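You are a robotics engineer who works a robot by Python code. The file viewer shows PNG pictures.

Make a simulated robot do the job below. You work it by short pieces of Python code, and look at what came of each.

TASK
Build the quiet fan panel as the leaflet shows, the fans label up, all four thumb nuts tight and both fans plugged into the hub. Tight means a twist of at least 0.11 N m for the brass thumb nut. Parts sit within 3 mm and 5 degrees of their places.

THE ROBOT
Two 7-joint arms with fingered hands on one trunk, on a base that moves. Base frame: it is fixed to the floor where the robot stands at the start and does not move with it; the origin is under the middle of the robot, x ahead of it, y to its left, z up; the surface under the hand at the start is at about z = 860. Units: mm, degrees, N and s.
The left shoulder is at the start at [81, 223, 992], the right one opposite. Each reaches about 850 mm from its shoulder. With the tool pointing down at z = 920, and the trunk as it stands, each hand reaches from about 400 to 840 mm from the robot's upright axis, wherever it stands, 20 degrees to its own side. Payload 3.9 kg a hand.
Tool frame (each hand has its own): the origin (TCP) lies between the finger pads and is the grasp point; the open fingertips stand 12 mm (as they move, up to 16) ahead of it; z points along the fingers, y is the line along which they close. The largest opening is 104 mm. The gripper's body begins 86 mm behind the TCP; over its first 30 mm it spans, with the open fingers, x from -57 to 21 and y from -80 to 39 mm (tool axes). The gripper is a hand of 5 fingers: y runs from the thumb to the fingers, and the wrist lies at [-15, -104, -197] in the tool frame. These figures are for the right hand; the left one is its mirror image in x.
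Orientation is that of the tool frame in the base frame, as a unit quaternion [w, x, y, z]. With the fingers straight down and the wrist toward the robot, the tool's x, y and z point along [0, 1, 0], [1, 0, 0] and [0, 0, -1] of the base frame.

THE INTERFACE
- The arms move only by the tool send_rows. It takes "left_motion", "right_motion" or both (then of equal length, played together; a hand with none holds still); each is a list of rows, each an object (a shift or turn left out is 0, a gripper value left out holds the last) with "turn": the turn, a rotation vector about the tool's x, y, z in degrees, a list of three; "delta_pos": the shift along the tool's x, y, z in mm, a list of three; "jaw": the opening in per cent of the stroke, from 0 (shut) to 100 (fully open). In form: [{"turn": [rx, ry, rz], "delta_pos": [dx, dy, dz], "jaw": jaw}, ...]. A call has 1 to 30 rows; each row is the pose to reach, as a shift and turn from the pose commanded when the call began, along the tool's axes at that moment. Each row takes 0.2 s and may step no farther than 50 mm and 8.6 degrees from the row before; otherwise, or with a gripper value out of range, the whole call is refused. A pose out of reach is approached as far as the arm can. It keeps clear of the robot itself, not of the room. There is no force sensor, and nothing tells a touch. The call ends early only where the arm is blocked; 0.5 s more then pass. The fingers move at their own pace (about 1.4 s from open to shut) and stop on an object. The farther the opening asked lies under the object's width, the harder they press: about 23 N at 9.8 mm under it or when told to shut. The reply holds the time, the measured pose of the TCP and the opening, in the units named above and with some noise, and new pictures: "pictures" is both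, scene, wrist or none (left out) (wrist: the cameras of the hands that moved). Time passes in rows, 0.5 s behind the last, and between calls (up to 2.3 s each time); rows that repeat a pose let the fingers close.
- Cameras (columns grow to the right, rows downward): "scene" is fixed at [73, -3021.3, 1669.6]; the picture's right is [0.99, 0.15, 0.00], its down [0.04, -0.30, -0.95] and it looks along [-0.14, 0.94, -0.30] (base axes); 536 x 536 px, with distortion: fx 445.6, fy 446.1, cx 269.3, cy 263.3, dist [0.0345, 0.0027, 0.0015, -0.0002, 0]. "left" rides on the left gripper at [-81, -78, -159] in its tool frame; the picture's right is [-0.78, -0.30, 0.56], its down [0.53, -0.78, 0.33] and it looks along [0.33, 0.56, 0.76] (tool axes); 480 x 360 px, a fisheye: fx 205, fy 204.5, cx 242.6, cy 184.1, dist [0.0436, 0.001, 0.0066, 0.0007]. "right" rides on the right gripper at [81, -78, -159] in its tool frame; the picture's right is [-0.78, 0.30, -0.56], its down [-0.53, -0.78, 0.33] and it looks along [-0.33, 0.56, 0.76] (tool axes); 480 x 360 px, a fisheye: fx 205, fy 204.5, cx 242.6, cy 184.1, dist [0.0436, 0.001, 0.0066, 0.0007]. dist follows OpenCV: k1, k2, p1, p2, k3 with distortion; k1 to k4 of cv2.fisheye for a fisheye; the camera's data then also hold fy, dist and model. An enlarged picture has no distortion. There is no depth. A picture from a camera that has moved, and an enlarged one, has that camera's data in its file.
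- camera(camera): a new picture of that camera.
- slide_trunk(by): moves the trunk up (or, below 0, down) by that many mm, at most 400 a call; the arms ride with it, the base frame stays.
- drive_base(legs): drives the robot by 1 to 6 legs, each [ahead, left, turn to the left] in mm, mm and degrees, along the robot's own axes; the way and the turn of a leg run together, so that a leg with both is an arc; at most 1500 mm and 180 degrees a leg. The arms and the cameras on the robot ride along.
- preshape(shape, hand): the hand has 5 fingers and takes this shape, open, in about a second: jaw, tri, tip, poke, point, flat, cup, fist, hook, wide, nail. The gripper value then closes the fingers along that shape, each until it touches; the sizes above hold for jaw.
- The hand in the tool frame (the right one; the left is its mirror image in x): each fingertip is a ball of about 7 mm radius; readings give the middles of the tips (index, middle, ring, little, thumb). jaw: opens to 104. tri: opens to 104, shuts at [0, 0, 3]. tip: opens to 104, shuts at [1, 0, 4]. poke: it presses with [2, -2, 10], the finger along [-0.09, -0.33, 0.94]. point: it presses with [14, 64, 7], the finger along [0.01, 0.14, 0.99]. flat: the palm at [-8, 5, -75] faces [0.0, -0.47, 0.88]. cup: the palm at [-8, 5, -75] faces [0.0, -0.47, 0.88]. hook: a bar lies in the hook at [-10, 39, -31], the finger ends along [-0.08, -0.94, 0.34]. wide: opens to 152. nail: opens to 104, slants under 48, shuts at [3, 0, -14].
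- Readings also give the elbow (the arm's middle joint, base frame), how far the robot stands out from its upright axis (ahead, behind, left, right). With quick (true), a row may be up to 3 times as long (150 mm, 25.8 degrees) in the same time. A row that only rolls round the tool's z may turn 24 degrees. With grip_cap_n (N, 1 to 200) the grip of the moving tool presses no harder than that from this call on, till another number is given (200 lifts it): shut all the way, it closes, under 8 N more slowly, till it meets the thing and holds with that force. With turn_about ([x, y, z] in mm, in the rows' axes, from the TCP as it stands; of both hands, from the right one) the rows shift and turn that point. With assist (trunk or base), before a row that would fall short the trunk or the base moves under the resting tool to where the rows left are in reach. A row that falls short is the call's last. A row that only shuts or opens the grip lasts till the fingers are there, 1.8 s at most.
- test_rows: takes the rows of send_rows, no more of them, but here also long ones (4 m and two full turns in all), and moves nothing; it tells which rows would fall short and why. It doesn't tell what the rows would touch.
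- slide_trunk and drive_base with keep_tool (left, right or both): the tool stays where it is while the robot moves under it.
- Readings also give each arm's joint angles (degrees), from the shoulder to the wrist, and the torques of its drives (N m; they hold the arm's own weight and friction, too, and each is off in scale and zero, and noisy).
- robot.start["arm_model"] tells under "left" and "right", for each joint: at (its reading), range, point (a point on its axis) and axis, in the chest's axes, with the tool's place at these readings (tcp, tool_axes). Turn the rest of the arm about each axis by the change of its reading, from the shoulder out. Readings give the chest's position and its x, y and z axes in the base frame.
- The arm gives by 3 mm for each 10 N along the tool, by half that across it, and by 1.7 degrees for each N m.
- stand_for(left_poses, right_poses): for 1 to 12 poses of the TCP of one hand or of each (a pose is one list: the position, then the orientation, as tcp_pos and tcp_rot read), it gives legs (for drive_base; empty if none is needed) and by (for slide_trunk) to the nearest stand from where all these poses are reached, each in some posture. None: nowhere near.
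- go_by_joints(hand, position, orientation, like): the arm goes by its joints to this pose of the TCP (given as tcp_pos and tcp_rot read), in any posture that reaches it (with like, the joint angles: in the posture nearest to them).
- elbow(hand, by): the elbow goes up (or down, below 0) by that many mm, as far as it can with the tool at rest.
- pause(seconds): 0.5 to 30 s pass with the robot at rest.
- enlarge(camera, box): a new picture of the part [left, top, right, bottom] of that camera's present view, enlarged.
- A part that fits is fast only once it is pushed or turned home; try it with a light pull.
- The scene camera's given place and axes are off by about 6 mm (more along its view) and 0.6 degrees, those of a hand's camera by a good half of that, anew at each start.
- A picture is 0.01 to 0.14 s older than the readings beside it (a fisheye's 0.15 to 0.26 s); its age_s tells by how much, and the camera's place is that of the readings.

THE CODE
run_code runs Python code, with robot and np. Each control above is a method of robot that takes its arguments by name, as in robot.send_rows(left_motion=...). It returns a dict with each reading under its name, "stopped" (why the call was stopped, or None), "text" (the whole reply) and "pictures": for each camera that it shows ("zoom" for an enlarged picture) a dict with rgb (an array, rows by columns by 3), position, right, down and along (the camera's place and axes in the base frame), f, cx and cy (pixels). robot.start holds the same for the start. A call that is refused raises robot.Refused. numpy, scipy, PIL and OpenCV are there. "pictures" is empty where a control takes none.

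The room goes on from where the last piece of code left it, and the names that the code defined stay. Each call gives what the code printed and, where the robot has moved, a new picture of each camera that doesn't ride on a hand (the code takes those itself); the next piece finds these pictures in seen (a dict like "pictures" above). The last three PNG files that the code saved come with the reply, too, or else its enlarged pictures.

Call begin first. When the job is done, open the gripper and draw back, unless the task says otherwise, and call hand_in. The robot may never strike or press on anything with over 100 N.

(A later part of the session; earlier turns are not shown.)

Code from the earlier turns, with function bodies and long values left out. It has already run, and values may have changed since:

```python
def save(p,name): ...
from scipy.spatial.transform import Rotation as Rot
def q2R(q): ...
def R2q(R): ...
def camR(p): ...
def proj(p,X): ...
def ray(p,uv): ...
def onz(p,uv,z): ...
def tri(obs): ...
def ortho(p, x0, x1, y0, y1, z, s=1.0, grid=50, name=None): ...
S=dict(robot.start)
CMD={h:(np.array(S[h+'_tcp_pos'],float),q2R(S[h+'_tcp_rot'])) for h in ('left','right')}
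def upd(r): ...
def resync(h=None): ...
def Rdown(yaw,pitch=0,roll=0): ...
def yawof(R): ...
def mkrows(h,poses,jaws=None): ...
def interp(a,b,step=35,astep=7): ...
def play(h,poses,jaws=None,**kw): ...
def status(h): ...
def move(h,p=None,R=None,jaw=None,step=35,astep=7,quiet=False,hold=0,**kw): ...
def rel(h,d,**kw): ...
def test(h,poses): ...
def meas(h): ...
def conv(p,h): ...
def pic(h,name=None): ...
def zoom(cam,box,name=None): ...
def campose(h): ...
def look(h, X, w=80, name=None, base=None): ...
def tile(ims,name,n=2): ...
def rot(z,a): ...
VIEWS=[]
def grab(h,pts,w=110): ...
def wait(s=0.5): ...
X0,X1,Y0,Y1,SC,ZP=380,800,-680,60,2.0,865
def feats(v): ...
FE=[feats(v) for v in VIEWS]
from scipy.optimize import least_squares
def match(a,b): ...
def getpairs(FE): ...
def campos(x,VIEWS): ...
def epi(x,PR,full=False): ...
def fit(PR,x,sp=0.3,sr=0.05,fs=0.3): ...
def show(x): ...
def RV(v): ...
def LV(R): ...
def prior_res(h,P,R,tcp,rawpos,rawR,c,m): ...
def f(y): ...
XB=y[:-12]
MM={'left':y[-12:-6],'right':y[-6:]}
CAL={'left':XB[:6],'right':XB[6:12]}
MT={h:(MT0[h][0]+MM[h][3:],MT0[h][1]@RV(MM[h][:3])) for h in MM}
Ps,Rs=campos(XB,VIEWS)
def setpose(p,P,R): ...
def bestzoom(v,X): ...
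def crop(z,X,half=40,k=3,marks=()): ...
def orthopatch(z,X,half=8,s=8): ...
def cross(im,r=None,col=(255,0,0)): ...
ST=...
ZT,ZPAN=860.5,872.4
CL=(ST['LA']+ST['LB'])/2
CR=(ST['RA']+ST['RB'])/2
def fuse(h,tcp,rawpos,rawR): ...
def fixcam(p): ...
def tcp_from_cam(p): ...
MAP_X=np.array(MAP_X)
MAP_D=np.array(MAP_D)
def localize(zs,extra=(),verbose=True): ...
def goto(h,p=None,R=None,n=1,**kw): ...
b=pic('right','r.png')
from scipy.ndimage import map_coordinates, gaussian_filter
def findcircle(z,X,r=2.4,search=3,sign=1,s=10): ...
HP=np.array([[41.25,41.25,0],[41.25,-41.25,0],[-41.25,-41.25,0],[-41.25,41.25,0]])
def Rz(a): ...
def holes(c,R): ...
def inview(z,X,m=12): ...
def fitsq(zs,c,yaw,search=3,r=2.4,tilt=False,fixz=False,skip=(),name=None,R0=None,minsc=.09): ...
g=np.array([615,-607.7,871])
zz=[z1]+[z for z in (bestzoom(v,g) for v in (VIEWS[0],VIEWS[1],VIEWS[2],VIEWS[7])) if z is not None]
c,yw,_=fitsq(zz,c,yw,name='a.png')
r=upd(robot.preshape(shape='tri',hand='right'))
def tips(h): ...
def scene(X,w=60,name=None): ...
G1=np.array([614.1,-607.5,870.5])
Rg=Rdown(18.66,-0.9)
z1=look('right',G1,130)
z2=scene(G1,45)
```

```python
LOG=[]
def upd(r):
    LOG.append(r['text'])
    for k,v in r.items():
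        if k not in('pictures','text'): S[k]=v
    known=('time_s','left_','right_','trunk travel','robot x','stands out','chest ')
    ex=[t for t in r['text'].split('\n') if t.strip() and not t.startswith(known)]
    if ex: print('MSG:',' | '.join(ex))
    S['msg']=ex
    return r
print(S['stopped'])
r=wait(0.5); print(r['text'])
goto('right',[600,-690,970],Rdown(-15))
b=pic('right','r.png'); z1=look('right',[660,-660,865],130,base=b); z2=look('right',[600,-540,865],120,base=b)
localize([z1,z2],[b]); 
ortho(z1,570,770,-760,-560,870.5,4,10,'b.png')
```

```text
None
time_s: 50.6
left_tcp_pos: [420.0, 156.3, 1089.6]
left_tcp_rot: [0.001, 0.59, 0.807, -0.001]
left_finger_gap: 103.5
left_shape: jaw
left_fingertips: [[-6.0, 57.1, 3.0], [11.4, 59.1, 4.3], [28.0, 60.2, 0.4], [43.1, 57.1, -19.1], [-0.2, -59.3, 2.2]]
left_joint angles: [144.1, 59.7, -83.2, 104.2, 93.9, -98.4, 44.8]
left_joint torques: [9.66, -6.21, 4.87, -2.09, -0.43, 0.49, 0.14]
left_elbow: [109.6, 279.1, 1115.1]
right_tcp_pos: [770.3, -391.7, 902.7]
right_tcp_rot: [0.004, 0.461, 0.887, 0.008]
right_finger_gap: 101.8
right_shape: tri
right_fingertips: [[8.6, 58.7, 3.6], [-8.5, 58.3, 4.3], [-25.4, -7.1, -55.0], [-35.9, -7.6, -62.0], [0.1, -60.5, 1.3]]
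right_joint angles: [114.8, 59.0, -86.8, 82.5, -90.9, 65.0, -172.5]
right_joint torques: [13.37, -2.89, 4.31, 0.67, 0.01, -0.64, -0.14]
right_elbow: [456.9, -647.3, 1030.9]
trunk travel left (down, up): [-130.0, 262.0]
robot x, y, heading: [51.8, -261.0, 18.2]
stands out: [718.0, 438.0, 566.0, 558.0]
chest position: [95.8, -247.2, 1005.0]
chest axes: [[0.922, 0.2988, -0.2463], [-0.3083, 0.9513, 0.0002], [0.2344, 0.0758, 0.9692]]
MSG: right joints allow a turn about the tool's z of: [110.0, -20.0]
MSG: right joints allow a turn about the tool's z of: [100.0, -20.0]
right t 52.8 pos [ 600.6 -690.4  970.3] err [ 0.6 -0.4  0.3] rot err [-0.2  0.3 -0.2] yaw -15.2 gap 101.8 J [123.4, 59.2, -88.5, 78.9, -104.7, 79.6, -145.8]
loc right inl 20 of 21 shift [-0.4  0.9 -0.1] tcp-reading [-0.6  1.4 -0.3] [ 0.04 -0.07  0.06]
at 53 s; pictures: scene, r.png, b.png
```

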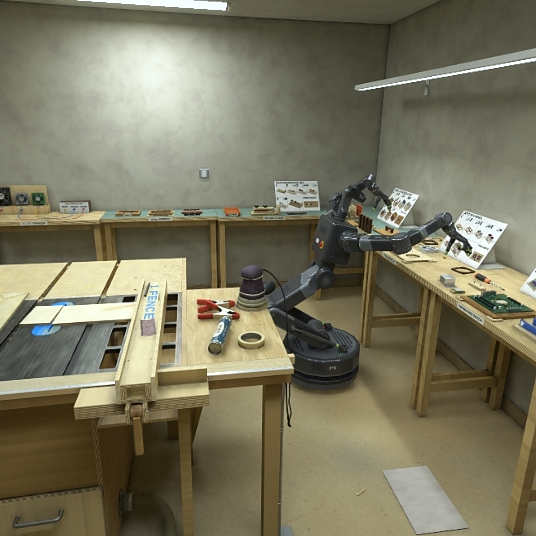

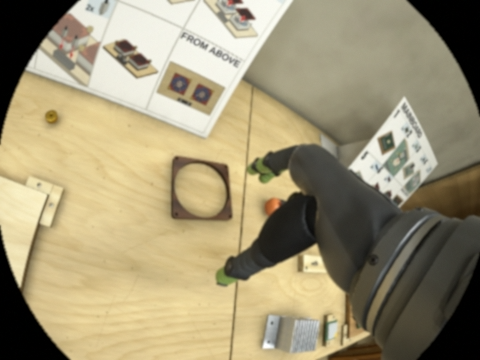

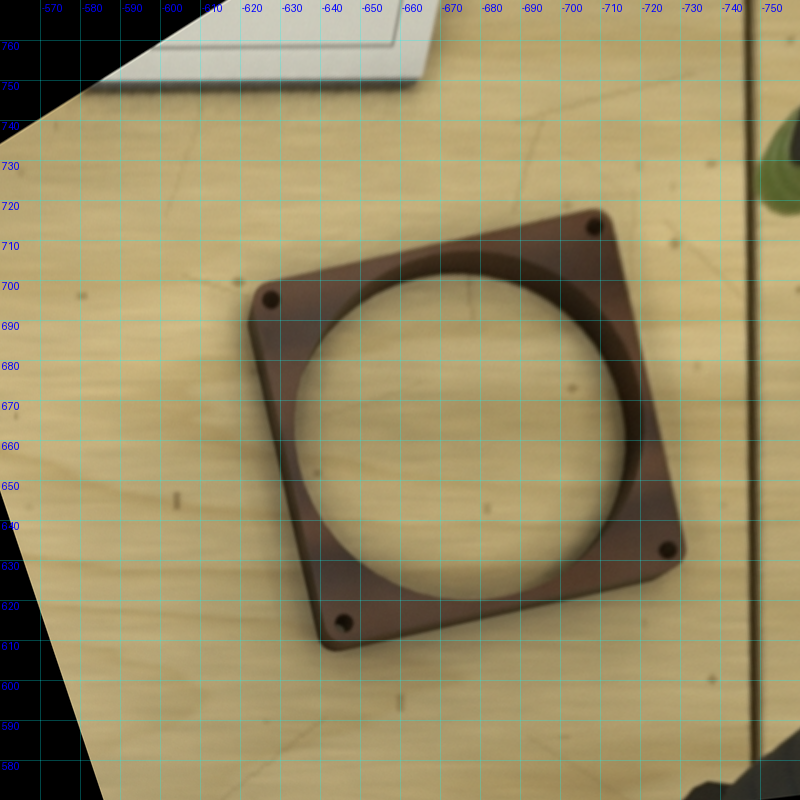

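```python
c,yw,_=fitsq([z1],[664,-677,870.5],12.7,fixz=True)
def test(h,poses,short=True):
    resync(h)
    r=robot.test_rows(**{h+'_motion':mkrows(h,poses)}); t=[s for s in r['text'].split('\n') if 'fingertips' not in s]
    print(' | '.join(t)); return r
for yy in (yw,yw-90):
    test('right',[([c[0],c[1],930],Rdown(yy)),([c[0],c[1],872],Rdown(yy)),([c[0],c[1],960],Rdown(yy)),([498,-391,960],Rdown(0)),([498,-391,884],Rdown(0))])
```

```text
c [ 663.66 -677.32  870.5 ] yaw 12.70 normal [0. 0.] res [0.31 0.28 0.35 0.29]
right hand would fall short: row 1, 2, 3, 4 (row 1: joint 7 at its end (1 is at the shoulder); short by 24.0 mm and 9.0 degrees; another posture of the arm reaches the last pose; with assist the robot looks for a place from which the rows are in reach)
every row is in reach
at 53 s; pictures: scene
```

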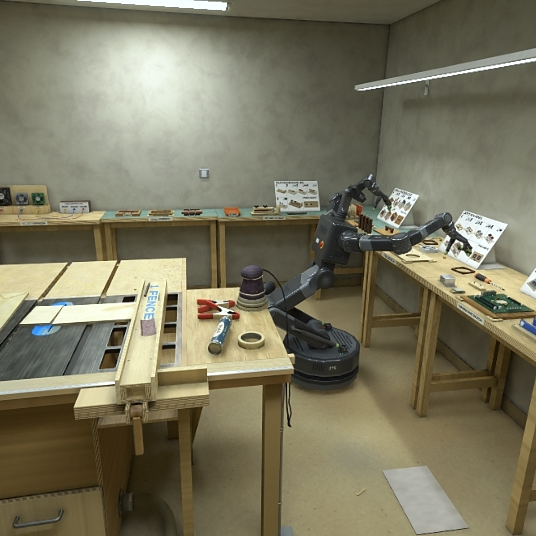

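```python
def upd(r):
    LOG.append(r['text'])
    for k,v in r.items():
        if k not in('pictures','text'): S[k]=v
    known=('time_s','left_','right_','trunk travel','robot x','stands out','chest ','left joints allow','right joints allow')
    ex=[t for t in r['text'].split('\n') if t.strip() and not t.startswith(known)]
    if ex: print('MSG:',' | '.join(ex))
    S['msg']=ex
    if not r['stopped'] and any('short' in t for t in ex): r['stopped']='short'
    return r
G1=c.copy(); gy=yw-90; Rg=Rdown(gy,-0.9)
goto('right',[G1[0],G1[1],950],Rg)
goto('right',[G1[0],G1[1],900],Rg,step=20)
b=pic('right','r.png'); z1=look('right',G1,150,base=b); z2=scene(G1,45); tile([z1,z2],'a.png')
c,yw,_=fitsq([z1],G1,12.7,fixz=True,name='b.png'); print(tips('right'))
```

```text
right t 55.8 pos [ 665.1 -677.4  946.3] err [ 1.4 -0.1 -3.7] rot err [ 0.1 -0.2  0.3] yaw -77.0 gap 101.8 J [119.9, 29.9, -95.5, 44.9, -120.6, 100.3, -95.5]
right t 57.4 pos [ 662.7 -677.9  901. ] err [-1.  -0.6  1. ] rot err [ 0.1  0.3 -0.2] yaw -77.5 gap 101.8 J [115.8, 32.2, -95.9, 49.3, -120.7, 98.5, -90.9]
c [ 662.74 -677.72  870.5 ] yaw 12.53 normal [0. 0.] res [0.05 0.04 0.1 ]
[[ 683.8 -733.4  898.1]
 [ 667.  -736.7  897.5]
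 [ 636.5 -675.7  956. ]
 [ 626.2 -677.4  963.1]
 [ 649.7 -618.8  898.9]]
at 57 s; pictures: scene, r.png, a.png, b.png
```

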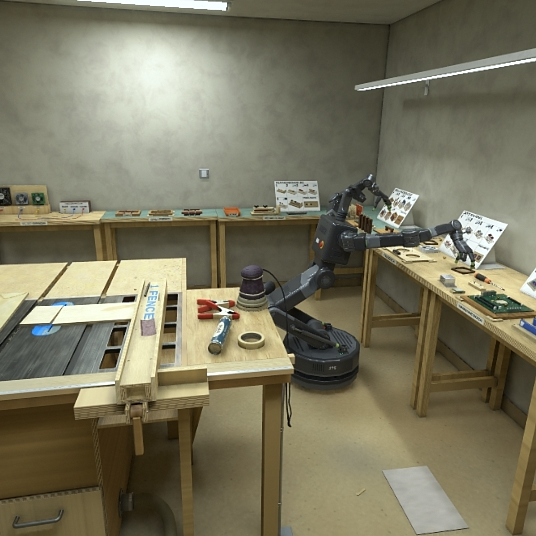

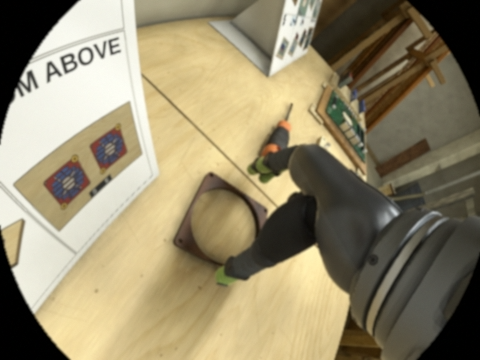

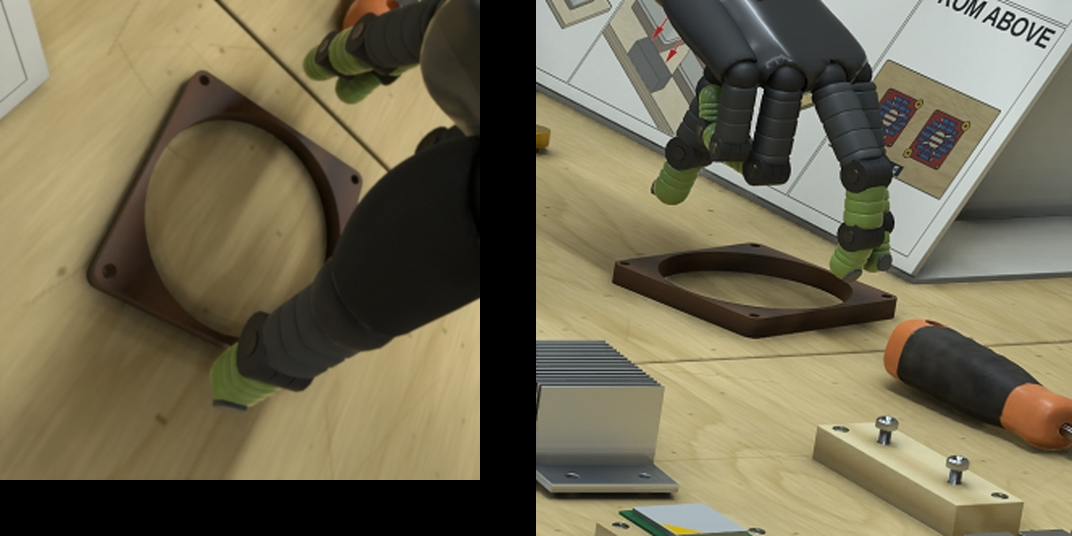

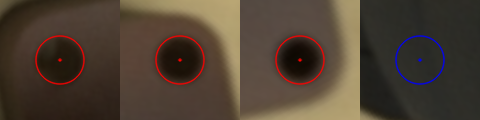

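```python
def goto(h,p=None,R=None,n=1,tol=0.6,**kw):
    resync(h)
    p=CMD[h][0] if p is None else np.array(p,float); R=CMD[h][1] if R is None else R
    q=kw.pop('quiet',False); kw.setdefault('hold',2)
    r=move(h,p,R,quiet=True,**kw)
    for i in range(n):
        if r['stopped']: break
        pm,Rm=meas(h)
        if np.linalg.norm(pm-p)<tol and np.degrees(np.linalg.norm(LV(Rm@R.T)))<.3: break
        resync(h); r=move(h,p,R,quiet=True,hold=2)
    if not q: status(h)
    return r
def grip(h,jaw,cap=None,rows=1):
    kw={} if cap is None else {'grip_cap_n':cap}
    r=play(h,[CMD[h]]*rows,[jaw]*rows,**kw); status(h); return r
resync('right'); move('right',[662.9,-677.9,873.0],Rg,step=8,hold=2); print(tips('right'))
z0=scene(G1,45)
grip('right',0,12); print(S['right_fingertips']); print(tips('right'))
z1=look('right',G1,170); z2=scene(G1,45); tile([z0,z2,z1],'a.png',3)
```

```text
right t 58.6 pos [ 663.  -677.2  873.9] err [0.1 0.7 0.9] rot err [-0.1 -0.1 -0.2] yaw -77.5 gap 101.8 J [113.3, 33.2, -96.3, 51.6, -121.1, 96.6, -88.0]
[[ 684.1 -732.7  871.3]
 [ 667.3 -736.   870.6]
 [ 636.4 -674.9  928.7]
 [ 626.  -676.5  935.7]
 [ 650.  -618.1  871.6]]
right t 59.8 pos [ 663. -677.  874.] err [0.1 0.9 1. ] rot err [-0.1 -0.1 -0.2] yaw -77.5 gap 85.4 J [113.3, 33.2, -96.3, 51.5, -121.1, 96.6, -88.0]
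[[9.1, 50.7, 3.7], [-9.3, 49.1, 3.9], [-25.0, -6.8, -57.2], [-36.2, -7.6, -64.6], [-0.1, -52.4, 2.8]]
[[ 682.9 -724.6  871.2]
 [ 664.6 -727.   870.9]
 [ 636.8 -674.8  931. ]
 [ 625.7 -676.4  938.4]
 [ 651.6 -625.9  870.3]]
at 60 s; pictures: scene, a.png
```

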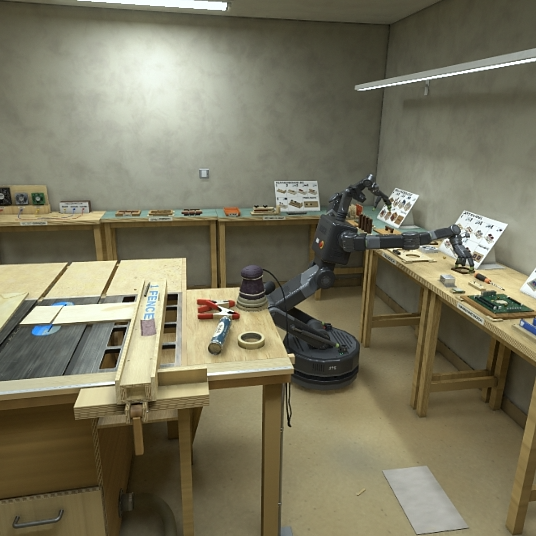

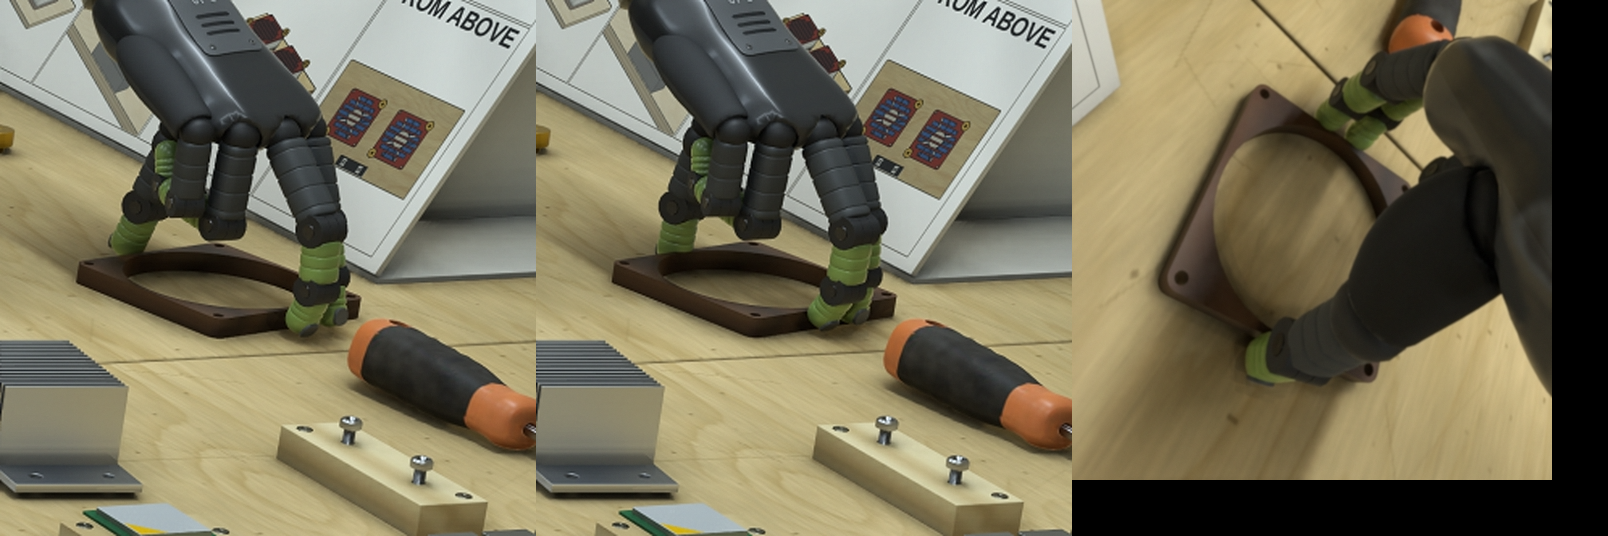

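```python
grip('right',100)
rel('right',[0,-0.5,-3],hold=2); print(tips('right'))
grip('right',0,12); print(S['right_fingertips']); print(tips('right'))
rel('right',[0,0,20],step=7); print(S['right_fingertips'])
z1=look('right',G1+[0,0,20],170); z2=scene(G1,45); tile([z2,z1],'a.png',2)
```

```text
right t 64.9 pos [ 663.  -677.1  874. ] err [0.1 0.8 1. ] rot err [-0.1 -0.1 -0.2] yaw -77.5 gap 96.0 J [113.3, 33.2, -96.3, 51.5, -121.1, 96.6, -88.0]
right t 65.9 pos [ 663.  -677.7  870.5] err [0.1 0.7 0.5] rot err [-0.1 -0.1 -0.2] yaw -77.5 gap 96.0 J [113.1, 33.3, -96.3, 51.6, -121.2, 96.3, -87.9]
[[ 684.5 -733.3  868. ]
 [ 666.6 -736.9  867.3]
 [ 636.5 -674.1  926.1]
 [ 625.1 -677.   933.1]
 [ 649.7 -619.1  867.9]]
right t 67.2 pos [ 663.1 -677.7  870.6] err [0.2 0.7 0.6] rot err [-0.1 -0.1 -0.2] yaw -77.5 gap 84.3 J [113.1, 33.4, -96.3, 51.6, -121.2, 96.3, -87.9]
[[9.3, 50.8, 3.1], [-9.1, 52.1, 4.2], [-25.0, -7.0, -55.6], [-36.8, -7.8, -62.8], [0.3, -52.4, 1.9]]
[[ 683.2 -725.3  868.4]
 [ 665.5 -730.6  867.3]
 [ 636.9 -675.4  926. ]
 [ 625.2 -677.   933.2]
 [ 652.1 -626.5  867.8]]
right t 68.4 pos [ 662.8 -678.1  890.5] err [-0.1  0.3  0.5] rot err [0.1 0.  0. ] yaw -77.3 gap 85.2 J [115.0, 33.2, -96.1, 51.2, -120.9, 97.7, -89.6]
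[[8.2, 51.2, 3.8], [-9.1, 52.1, 4.2], [-25.5, -6.3, -63.7], [-36.8, -5.1, -69.6], [-1.0, -51.0, 2.7]]
at 68 s; pictures: scene, a.png
```

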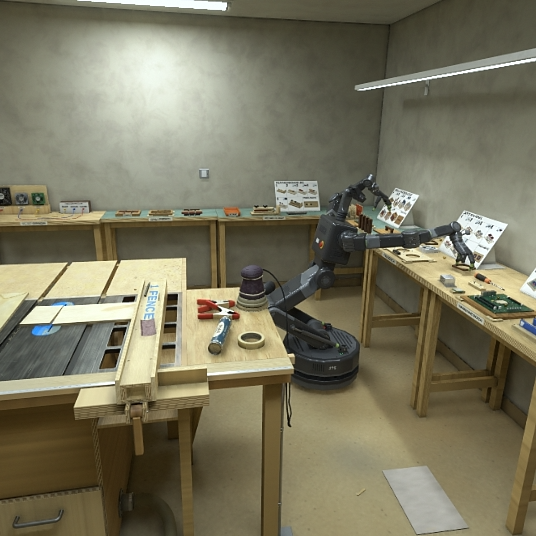

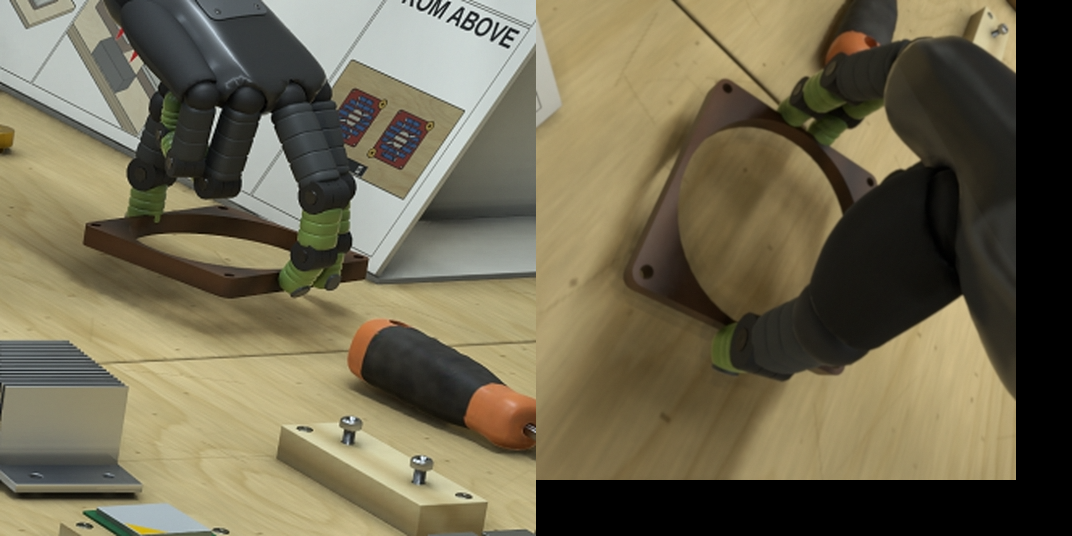

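```python
move('right',[655,-660,965],step=25)
goto('right',[CR[0],CR[1],955],Rdown(0.3,-0.9),astep=6)
goto('left',[520,-170,1000],Rdown(-35),n=0)
def views(h,X,w=110,loc=([500,-250,870],[500,-400,870]),wl=100):
    b=pic(h); z=look(h,X,w,base=b); ls=[look(h,P,wl,base=b) for P in loc]
    localize([z]+ls,[b]); return z,ls,b
Xg=meas('right')[0]
zl,ll,bl=views('left',Xg,90); zr,lr,br=views('right',Xg,160,loc=([480,-280,870],[600,-330,865]))
tile([zl,zr,bl,br],'a.png')
```

```text
right t 69.7 pos [ 652.7 -659.4  965.9] err [-2.3  0.6  0.9] rot err [-0.1 -0.1  0.2] yaw -77.1 gap 85.2 J [121.8, 30.6, -95.2, 49.5, -119.7, 104.0, -93.1]
right t 73.5 pos [ 499.5 -390.3  955.7] err [0.9 0.5 0.7] rot err [-0.1  0.3 -0.1] yaw 0.2 gap 85.2 J [122.2, 40.7, -83.7, 112.6, -105.6, 89.6, -109.2]
left t 75.6 pos [ 518.  -167.4 1000. ] err [-2.   2.6  0. ] rot err [0.4 0.  0.2] yaw -34.8 gap 103.5 J [126.3, 39.6, -84.4, 98.9, 93.6, -74.0, 28.2]
loc left inl 39 of 93 shift [-0.2 -0.9 -0.3] tcp-reading [-0.3 -0.9 -0.3] [ 0.04  0.05 -0.14]
loc right inl 39 of 57 shift [ 0.2 -0.2 -1. ] tcp-reading [-0.3 -0.2 -1.5] [0.09 0.13 0.02]
at 76 s; pictures: scene, a.png
```

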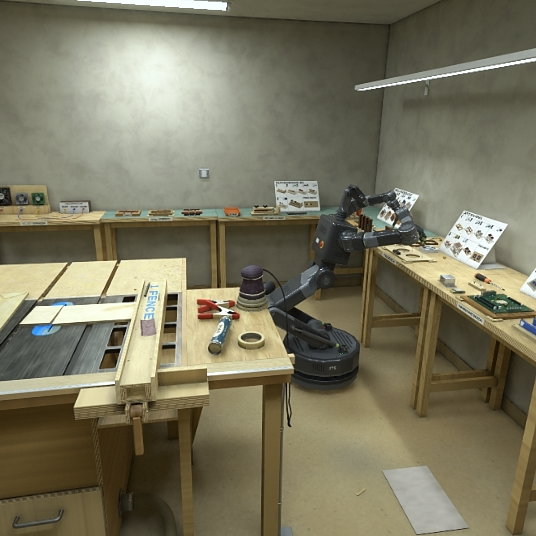

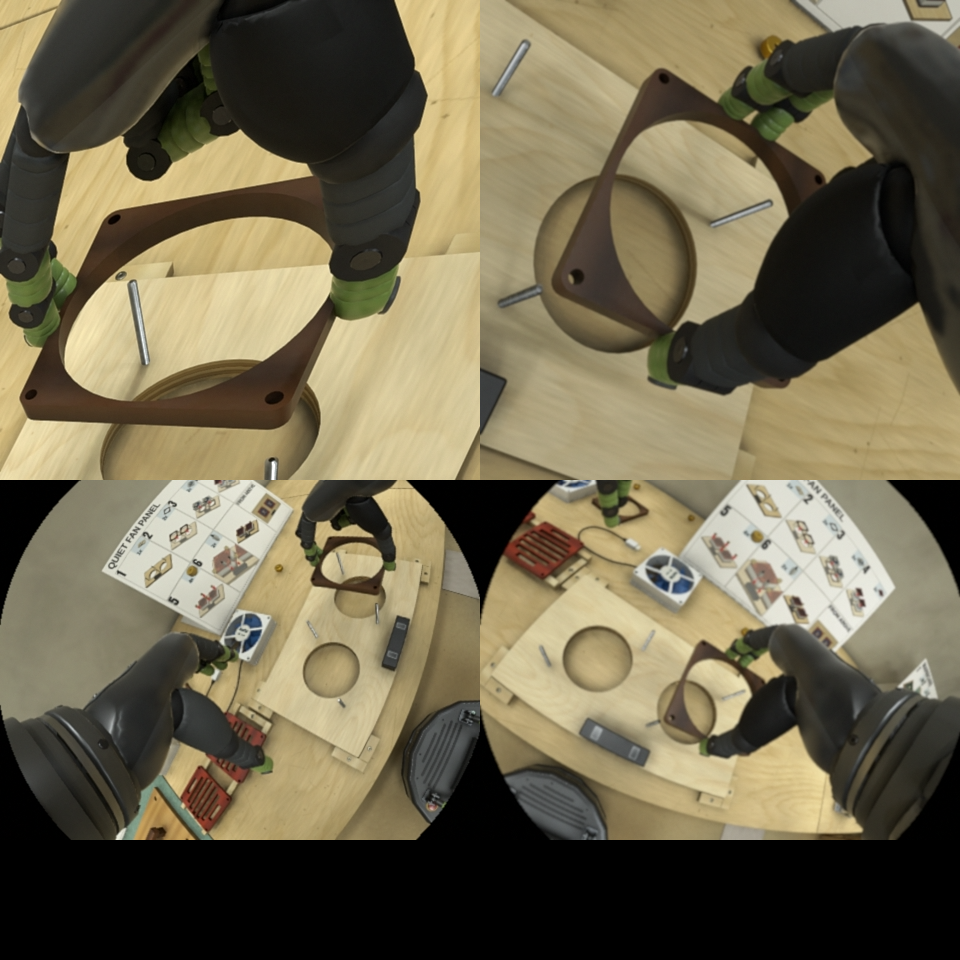

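```python
for a,b_ in (((30,396),(662-480,77)),((114,219),(820-480,179)),((274,398),(576-480,276))): print(tri([(zl,a),(zr,b_)]))
c,yw,Ro=fitsq([zl,zr],[498,-391,954.5],0.3,search=4,tilt=True,skip=[(0,2),(1,2)],name='a.png')
print(holes(c,Ro))
```

```text
(array([ 540.32334117, -348.1340633 ,  954.11611038]), array([0.17, 0.17]))
(array([ 543.60113643, -432.81554794,  954.7075818 ]), array([0.56, 0.56]))
(array([ 457.74573458, -351.3890546 ,  953.88468941]), array([0.22, 0.22]))
c [ 500.36 -391.49  954.82] yaw 1.71 normal [0.   0.88] res [0.14 0.17 0.29 0.23 0.2  0.39]
[[ 540.35777395 -349.03336243  954.16320391]
 [ 542.82603366 -431.48664195  955.43379055]
 [ 460.36296517 -433.95452603  955.47718332]
 [ 457.89470545 -351.50124651  954.20659668]]
at 76 s; pictures: a.png
```

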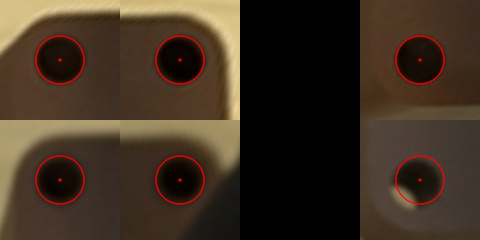

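```python
def objmove(h,c,Ro,ct,Rt,step=8,hold=2,**kw):
    D=Rt@Ro.T; p,R=CMD[h]; pm,Rm=meas(h)
    dp=(np.array(ct)+D@(pm-c))-pm
    return move(h,p+dp,D@R,step=step,hold=hold,**kw)
RP=Rz(0.28)
objmove('right',c,Ro,[CR[0],CR[1],935.5],RP)
def both(X,c0,skip,wl=90,wr=160,locl=([500,-250,870],[500,-400,870]),locr=([480,-280,870],[600,-330,865]),search=3,r=2.35,R0=None,name='b.png'):
    global zl,zr
    zl,ll,bl=views('left',X,wl,loc=locl); zr,lr,br=views('right',X,wr,loc=locr)
    out=fitsq([zl,zr],c0,0.3,search=search,tilt=True,skip=skip,name=name,r=r,R0=R0)
    return out
c,yw,Ro=both([CR[0],CR[1],930],[CR[0],CR[1],935.5],[(0,2),(1,2)])
print(holes(c,Ro)[[3,1]]-[ST['RA'],ST['RB']]); tile([zl,zr],'a.png')
```

```text
right t 76.6 pos [ 496.7 -388.4  938.2] err [-0.2  1.8  2.5] rot err [ 0.   0.3 -0. ] yaw -1.2 gap 85.0 J [121.5, 41.3, -85.7, 114.8, -107.2, 88.1, -105.4]
loc left inl 46 of 74 shift [-0.2 -0.1 -0.2] tcp-reading [-0.2 -0.1 -0.1] [-0.04 -0.02 -0.13]
loc right inl 45 of 54 shift [ 0.3 -0.2 -0.7] tcp-reading [ 0.4 -0.2 -1. ] [0.1  0.03 0.02]
c [ 498.45 -389.34  937.13] yaw 0.29 normal [ 0.02 -0.08] res [0.15 0.09 0.23 0.15 0.12 0.31]
[[-0.10522622  1.40474803 14.80172671]
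 [-0.195621    1.56652122 14.65896126]]
at 77 s; pictures: scene, b.png, a.png
```

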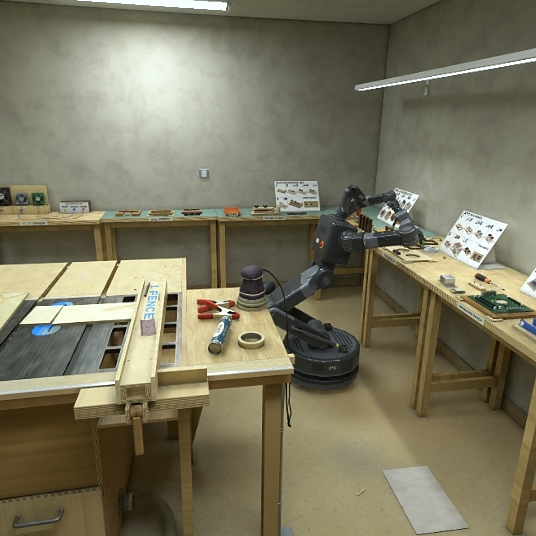

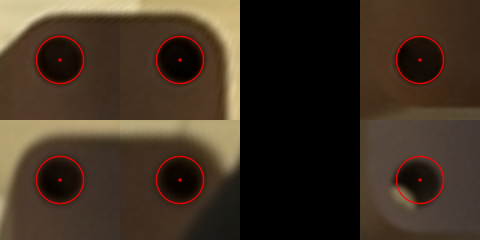

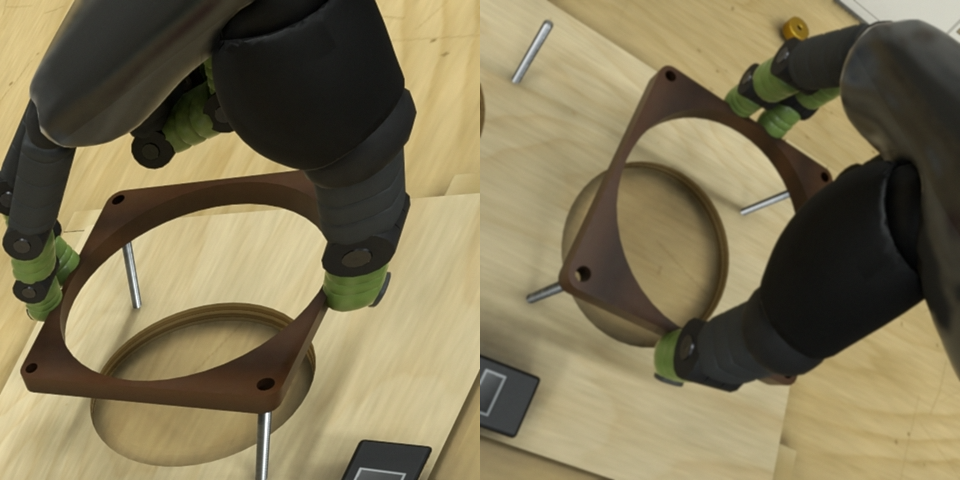

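```python
objmove('right',c,Ro,[CR[0],CR[1],934],RP)
c,yw,Ro=both([CR[0],CR[1],930],[CR[0],CR[1],934],[(0,2),(1,2)],name=None)
print(holes(c,Ro)[[3,1]]-[ST['RA'],ST['RB']])
```

```text
right t 77.5 pos [ 497.2 -391.   934.3] err [0.2 0.6 1.7] rot err [ 0.1  0.3 -0. ] yaw -1.2 gap 84.0 J [121.1, 41.7, -85.8, 115.1, -107.6, 87.9, -105.5]
loc left inl 56 of 84 shift [-0.2 -0.1 -0.2] tcp-reading [-0.2 -0.2 -0.1] [-0.05 -0.02 -0.13]
loc right inl 43 of 50 shift [ 0.1  0.4 -0.1] tcp-reading [ 0.3  0.6 -0.2] [ 0.07 -0.05  0.04]
c [ 498.37 -390.71  934.41] yaw -0.19 normal [-0.21 -1.04] res [0.12 0.11 0.18 0.08 0.01 0.24]
[[ 0.15402283  0.36948339 12.60871002]
 [-0.60905282 -0.1340677  11.40952046]]
at 78 s; pictures: scene, 235_zoom.png, 236_zoom.png, 237_zoom.png
```

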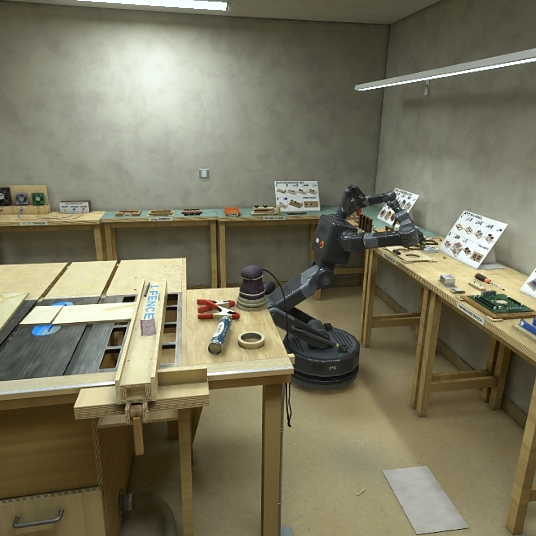

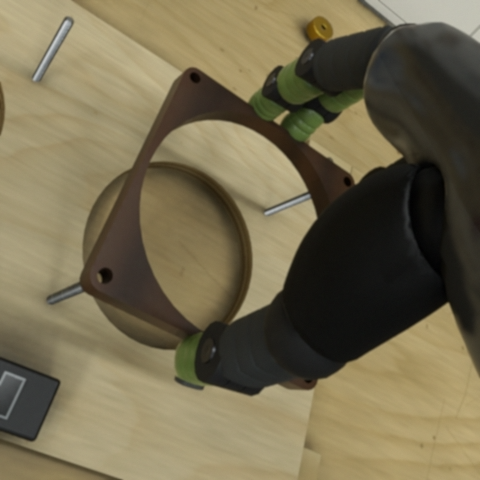

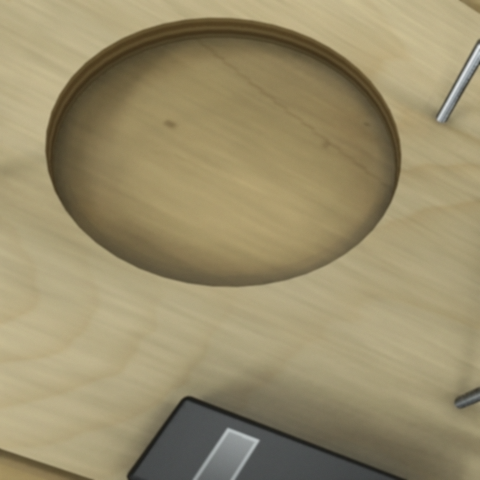

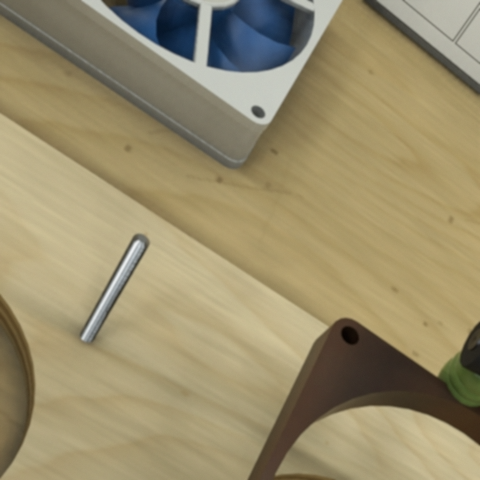

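```python
objmove('right',c,Ro,[CR[0],CR[1],933.2],RP,hold=1)
rel('right',[0,0,-6],step=1.5,hold=1)
c,yw,Ro=both([CR[0],CR[1],925],[CR[0],CR[1],927.5],[(0,2),(1,2)],name=None)
print(holes(c,Ro)[[3,1]]-[ST['RA'],ST['RB']]); tile([zl,zr],'a.png')
```

```text
right t 78.0 pos [ 499.1 -390.7  933.3] err [1.9 1.1 1.9] rot err [ 0.2  0.3 -0.3] yaw -1.0 gap 84.7 J [121.2, 41.1, -86.1, 114.8, -107.7, 88.5, -105.7]
right t 79.2 pos [ 497.6 -389.7  926.6] err [0.4 2.1 1.2] rot err [ 0.2  0.3 -0.3] yaw -1.0 gap 84.8 J [120.6, 41.2, -86.5, 115.4, -108.4, 88.2, -105.1]
loc left inl 58 of 91 shift [-0.1 -0.1 -0.2] tcp-reading [-0.1 -0.1 -0.1] [-0.05  0.01 -0.13]
loc right inl 40 of 49 shift [-0.4 -0.2 -0.4] tcp-reading [-0.6 -0.4 -0.7] [ 0.05  0.03 -0.09]
c [ 497.98 -390.87  926.85] yaw 0.44 normal [ 0.26 -1.49] res [0.16 0.52 0.02 0.02 0.54 0.09]
[[-0.67743924 -0.24575031  5.70441384]
 [-0.5636391   0.16085548  3.20340376]]
at 79 s; pictures: scene, a.png
```

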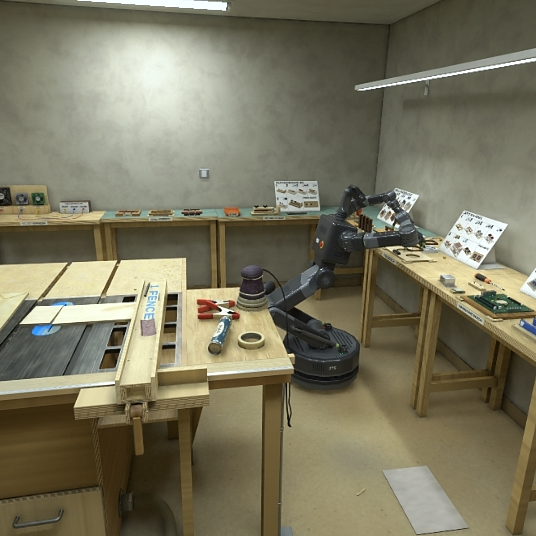

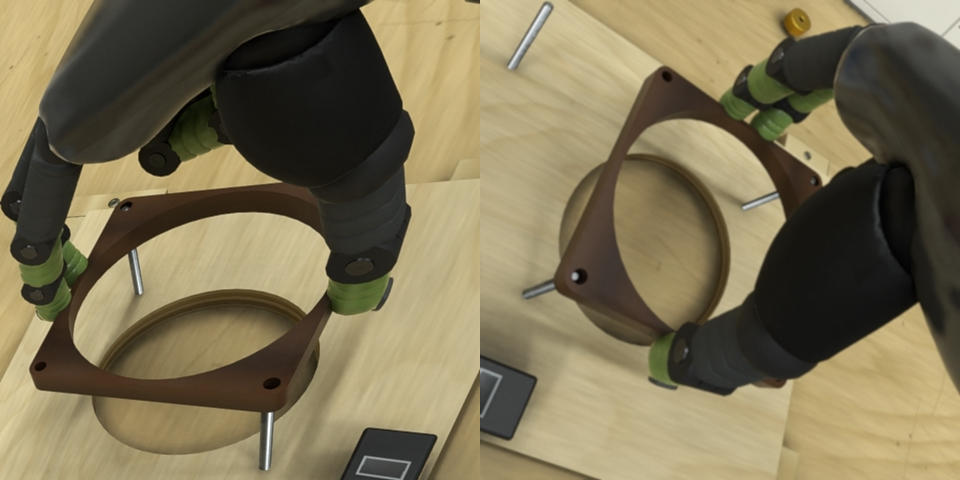

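```python
rel('right',[0,0,-22],step=3,hold=1)
za=look('left',[CR[0],CR[1],905],90)
rel('right',[0,0,-20],step=3,hold=1)
zb=look('left',[CR[0],CR[1],885],90); zc=scene([CR[0],CR[1],885],45); print(tips('right'))
tile([za,zb,zc],'a.png',3)
```

```text
right t 81.2 pos [ 497.5 -390.2  903.8] err [0.3 1.6 0.4] rot err [ 0.2  0.3 -0.3] yaw -1.0 gap 84.9 J [118.3, 41.5, -87.9, 116.9, -111.3, 86.9, -103.5]
right t 82.9 pos [ 496.1 -390.   884.8] err [-1.1  1.8  1.4] rot err [ 0.1  0.2 -0.3] yaw -1.0 gap 84.1 J [116.3, 41.9, -89.0, 118.2, -113.9, 85.7, -102.2]
[[ 546.6 -381.7  882.1]
 [ 548.2 -400.   881.8]
 [ 491.1 -414.8  950.8]
 [ 489.7 -426.5  954.5]
 [ 445.6 -389.3  880. ]]
at 83 s; pictures: scene, a.png
```

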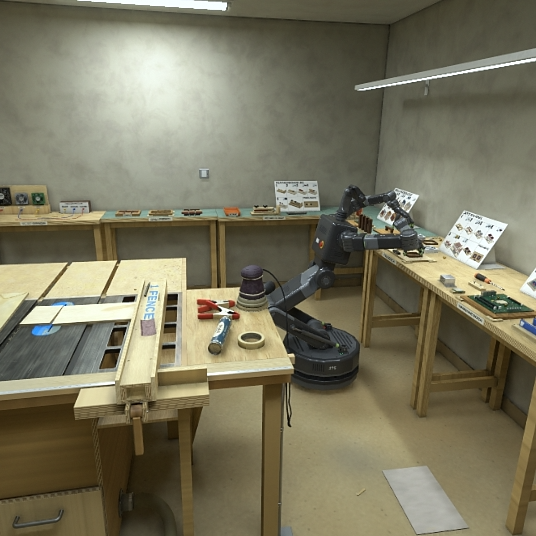

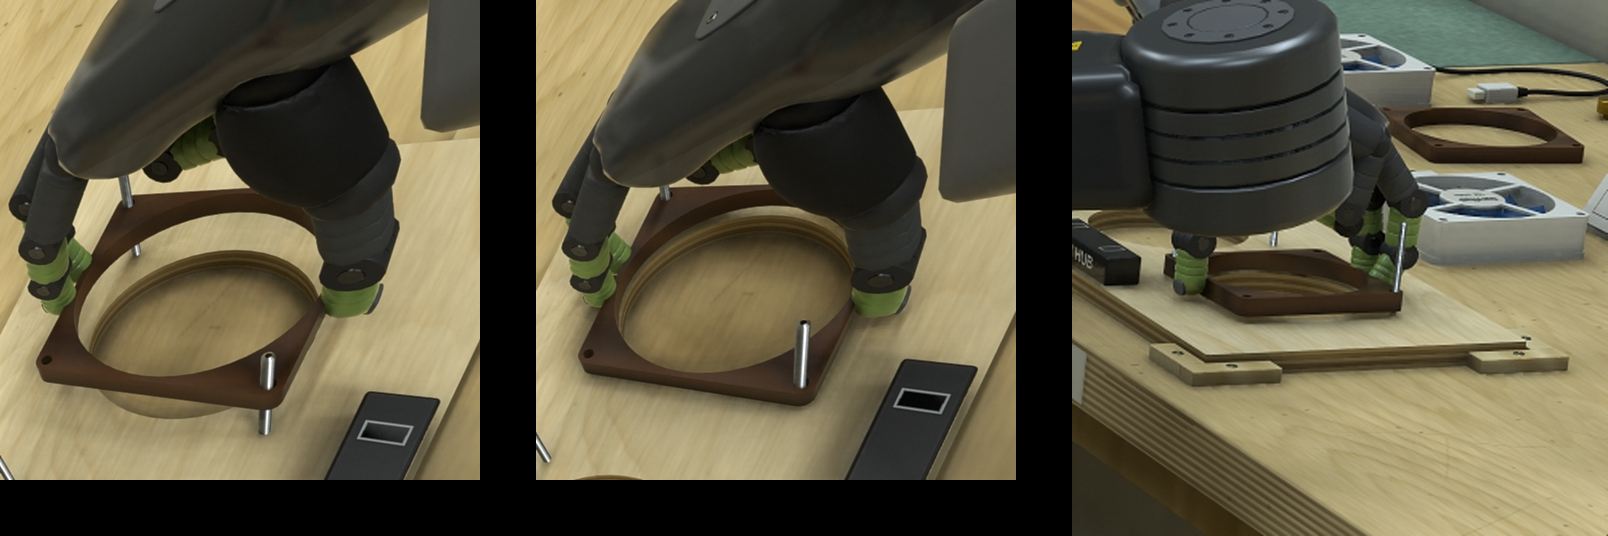

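```python
rel('right',[0,0,-1.5],hold=1)
grip('right',100)
rel('right',[0,0,70],step=15)
goto('right',[480,-560,1000],Rdown(-10),n=0)
zl,ll,bl=views('left',[CR[0],CR[1],885],90)
c,yw,Ro=fitsq([zl],[CR[0],CR[1],882.4],0.3,skip=[(0,1),(0,3)],search=2)
zc=scene([CR[0],CR[1],885],45)
tile([zl,zc],'a.png',2)
```

```text
right t 83.3 pos [ 496.4 -389.8  883.5] err [-0.8  2.   1.6] rot err [ 0.1  0.2 -0.3] yaw -1.0 gap 84.3 J [116.2, 41.9, -89.1, 118.2, -114.1, 85.6, -102.2]
right t 85.1 pos [ 496.4 -389.8  883.5] err [-0.8  2.   1.6] rot err [ 0.2  0.4 -0.5] yaw -1.2 gap 95.9 J [116.2, 41.9, -89.1, 118.1, -114.0, 85.7, -102.1]
right t 86.7 pos [ 498.2 -388.7  952.5] err [1.  3.1 0.6] rot err [ 0.2  0.4 -0.5] yaw -1.2 gap 95.9 J [122.3, 40.4, -84.2, 113.2, -105.9, 90.4, -107.1]
right t 89.5 pos [ 479.1 -562.   999.6] err [-0.9 -2.  -0.4] rot err [-0.2 -0.3  0.4] yaw -9.6 gap 95.9 J [127.1, 63.4, -80.2, 112.7, -100.4, 94.6, -123.8]
loc left inl 68 of 174 shift [ 0.1  0.  -0.2] tcp-reading [ 0.2 -0.1 -0.3] [-0.02 -0.02 -0.14]
c [ 497.49 -389.47  882.9 ] yaw 0.20 normal [0. 0.] res [0. 0.]
at 94 s; pictures: scene, a.png
```

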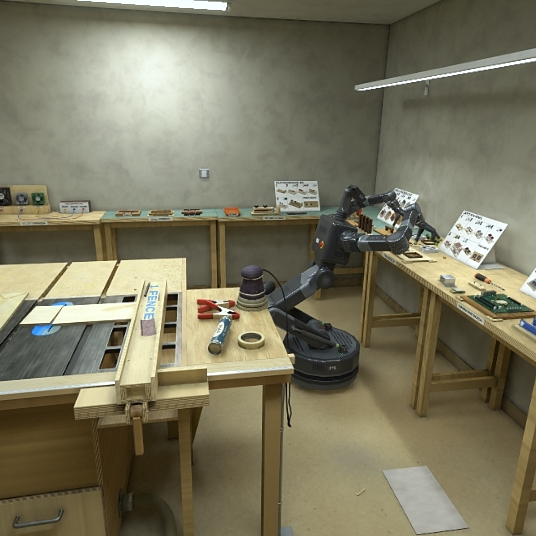

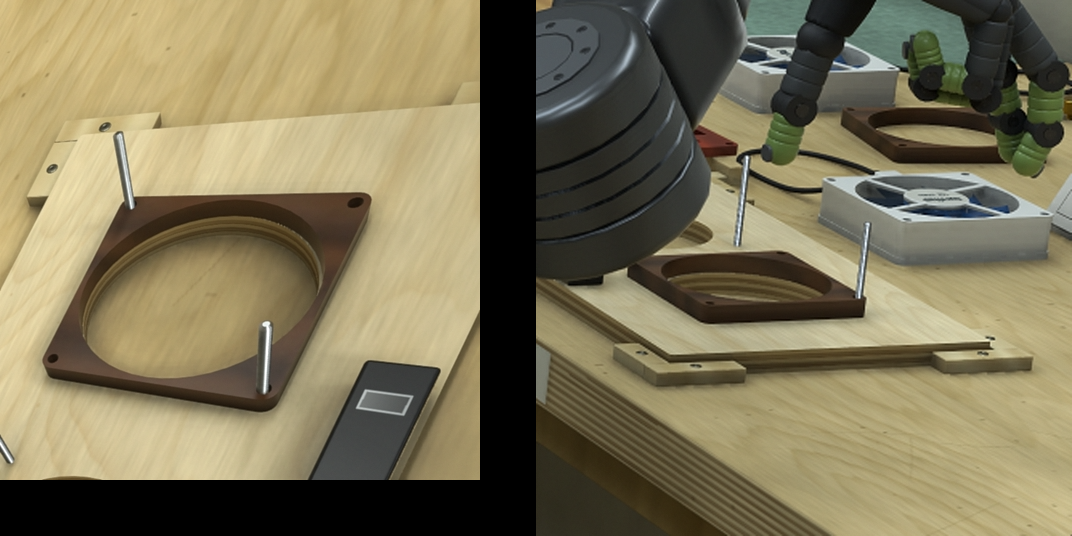

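```python
def localize(zs,extra=(),verbose=True,panel=True):
    global PSH
    z0=zs[0]; h=z0['hand']; F=feats({'zs':zs})
    P0,R0_=z0['position'],camR(z0)
    d=MAP_X-P0; M2=(P0+d*((ZP-P0[2])/d[:,2])[:,None])[:,:2]
    D=np.sqrt(np.maximum((F[2]**2).sum(1)[:,None]+(MAP_D**2).sum(1)[None]-2*F[2]@MAP_D.T,0))
    D=np.where(np.linalg.norm(F[0][:,None]-M2[None],axis=2)<4,D,1e4)
    j=D.argmin(1); ok=D.min(1)<210; dirs=F[1][ok]; Xs=MAP_X[j[ok]]; onp=Xs[:,2]>868
    PC=np.array([498,-325])
    def err(e):
        dd=dirs@(RV(e[:3])@R0_).T; P=P0+e[3:6]
        r=(P+dd*((Xs[:,2]-P[2])/dd[:,2])[:,None]-Xs)[:,:2]
        q=Xs[:,:2]-PC; s=PSH+e[6:9]
        return r-onp[:,None]*(s[:2]+np.radians(s[2])*np.c_[-q[:,1],q[:,0]])
    e=np.zeros(9)
    for fs in (1.0,.25):
        def f(e):
            r=err(e)/fs; n=np.linalg.norm(r,axis=1)+1e-9
            return np.r_[(r*(np.sqrt(np.log1p(n**2))/n)[:,None]).ravel()*0.7,e[6:]/([.7,.7,.2] if panel else 1e-3),prior_res(h,P0+e[3:6],RV(e[:3])@R0_,z0['tcp'],z0['rawpos'],z0['rawR'],CAL[h],MM[h])]
        e=least_squares(f,e,x_scale=[.001]*3+[.5]*5+[.1]).x
    n=np.linalg.norm(err(e),axis=1)
    for z in list(zs)+list(extra): setpose(z,P0+e[3:6],RV(e[:3])@R0_)
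    pt,Rt=tcp_from_cam(z0); z0['psh']=PSH+e[6:]
    if verbose: print('loc',h,'inl table',((n<.5)&~onp).sum(),'panel',((n<.5)&onp).sum(),'of',len(n),'shift',np.round(e[3:6],1),'tcp-reading',np.round(pt-z0['tcp'][0],1),'panel shift',np.round(PSH+e[6:],2))
    return (n<.5).sum()
PSH=np.zeros(3)
zl,ll,bl=views('left',[CR[0],CR[1],885],90,loc=([500,-230,870],[600,-330,865],[650,-480,860],[420,-200,865]))
zr,lr,br=views('right',[CR[0],CR[1],885],100,loc=([500,-230,870],[600,-330,865],[620,-520,860],[450,-520,865]))
ims=[]
for zz in ([zl]+ll,[zr]+lr):
    for k,X in ST.items():
        z=bestzoom({'zs':zz},X); ims.append(cross(orthopatch(z,X,6,10),20) if z else np.zeros((120,120,3)))
tile(ims,'a.png',4)
c,yw,Ro=fitsq([zl,zr],[CR[0],CR[1],882.4],0.3,skip=[(0,1),(0,3),(1,1),(1,3)],search=2)
```

```text
loc left inl table 109 panel 61 of 308 shift [-0.3  0.   0. ] tcp-reading [-0.2 -0.1 -0.1] panel shift [-0.49  0.07 -0.12]
loc right inl table 74 panel 41 of 204 shift [-0.2  0.7 -0.1] tcp-reading [-0.4  0.9 -0.3] panel shift [-0.48 -0.09 -0.11]
c [ 497.33 -389.97  882.46] yaw 0.25 normal [0. 0.] res [0.16 0.05 0.12 0.27]
at 103 s; pictures: a.png
```

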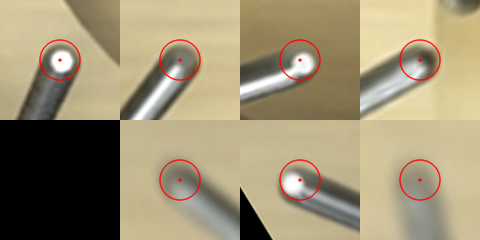

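```python
PSH=np.array([-0.5,0,-0.12])
upd(robot.preshape(shape='tri',hand='left')); resync('left')
goto('left',[730,20,1000],Rdown(20),n=0)
b=pic('left'); z1=look('left',[800,-65,870],90,base=b); ls=[look('left',P,110,base=b) for P in ([650,-150,865],[700,-330,865],[880,-60,865])]
localize([z1]+ls,[b]); tile([b,z1]+ls[::2],'a.png')
ortho(b,600,980,-330,130,868,2,50,'b.png')
```

```text
left t 109.2 pos [ 733.5   17.8 1000.2] err [ 3.5 -2.2  0.2] rot err [ 0.  -0.2 -0.2] yaw 19.8 gap 101.8 J [122.2, 20.8, -91.6, 35.8, 75.2, -76.5, 35.0]
loc left inl table 46 panel 0 of 52 shift [ 0.2 -0.4 -0.6] tcp-reading [ 0.3 -0.5 -0.3] panel shift [-0.5   0.   -0.12]
at 112 s; pictures: scene, a.png, b.png
```

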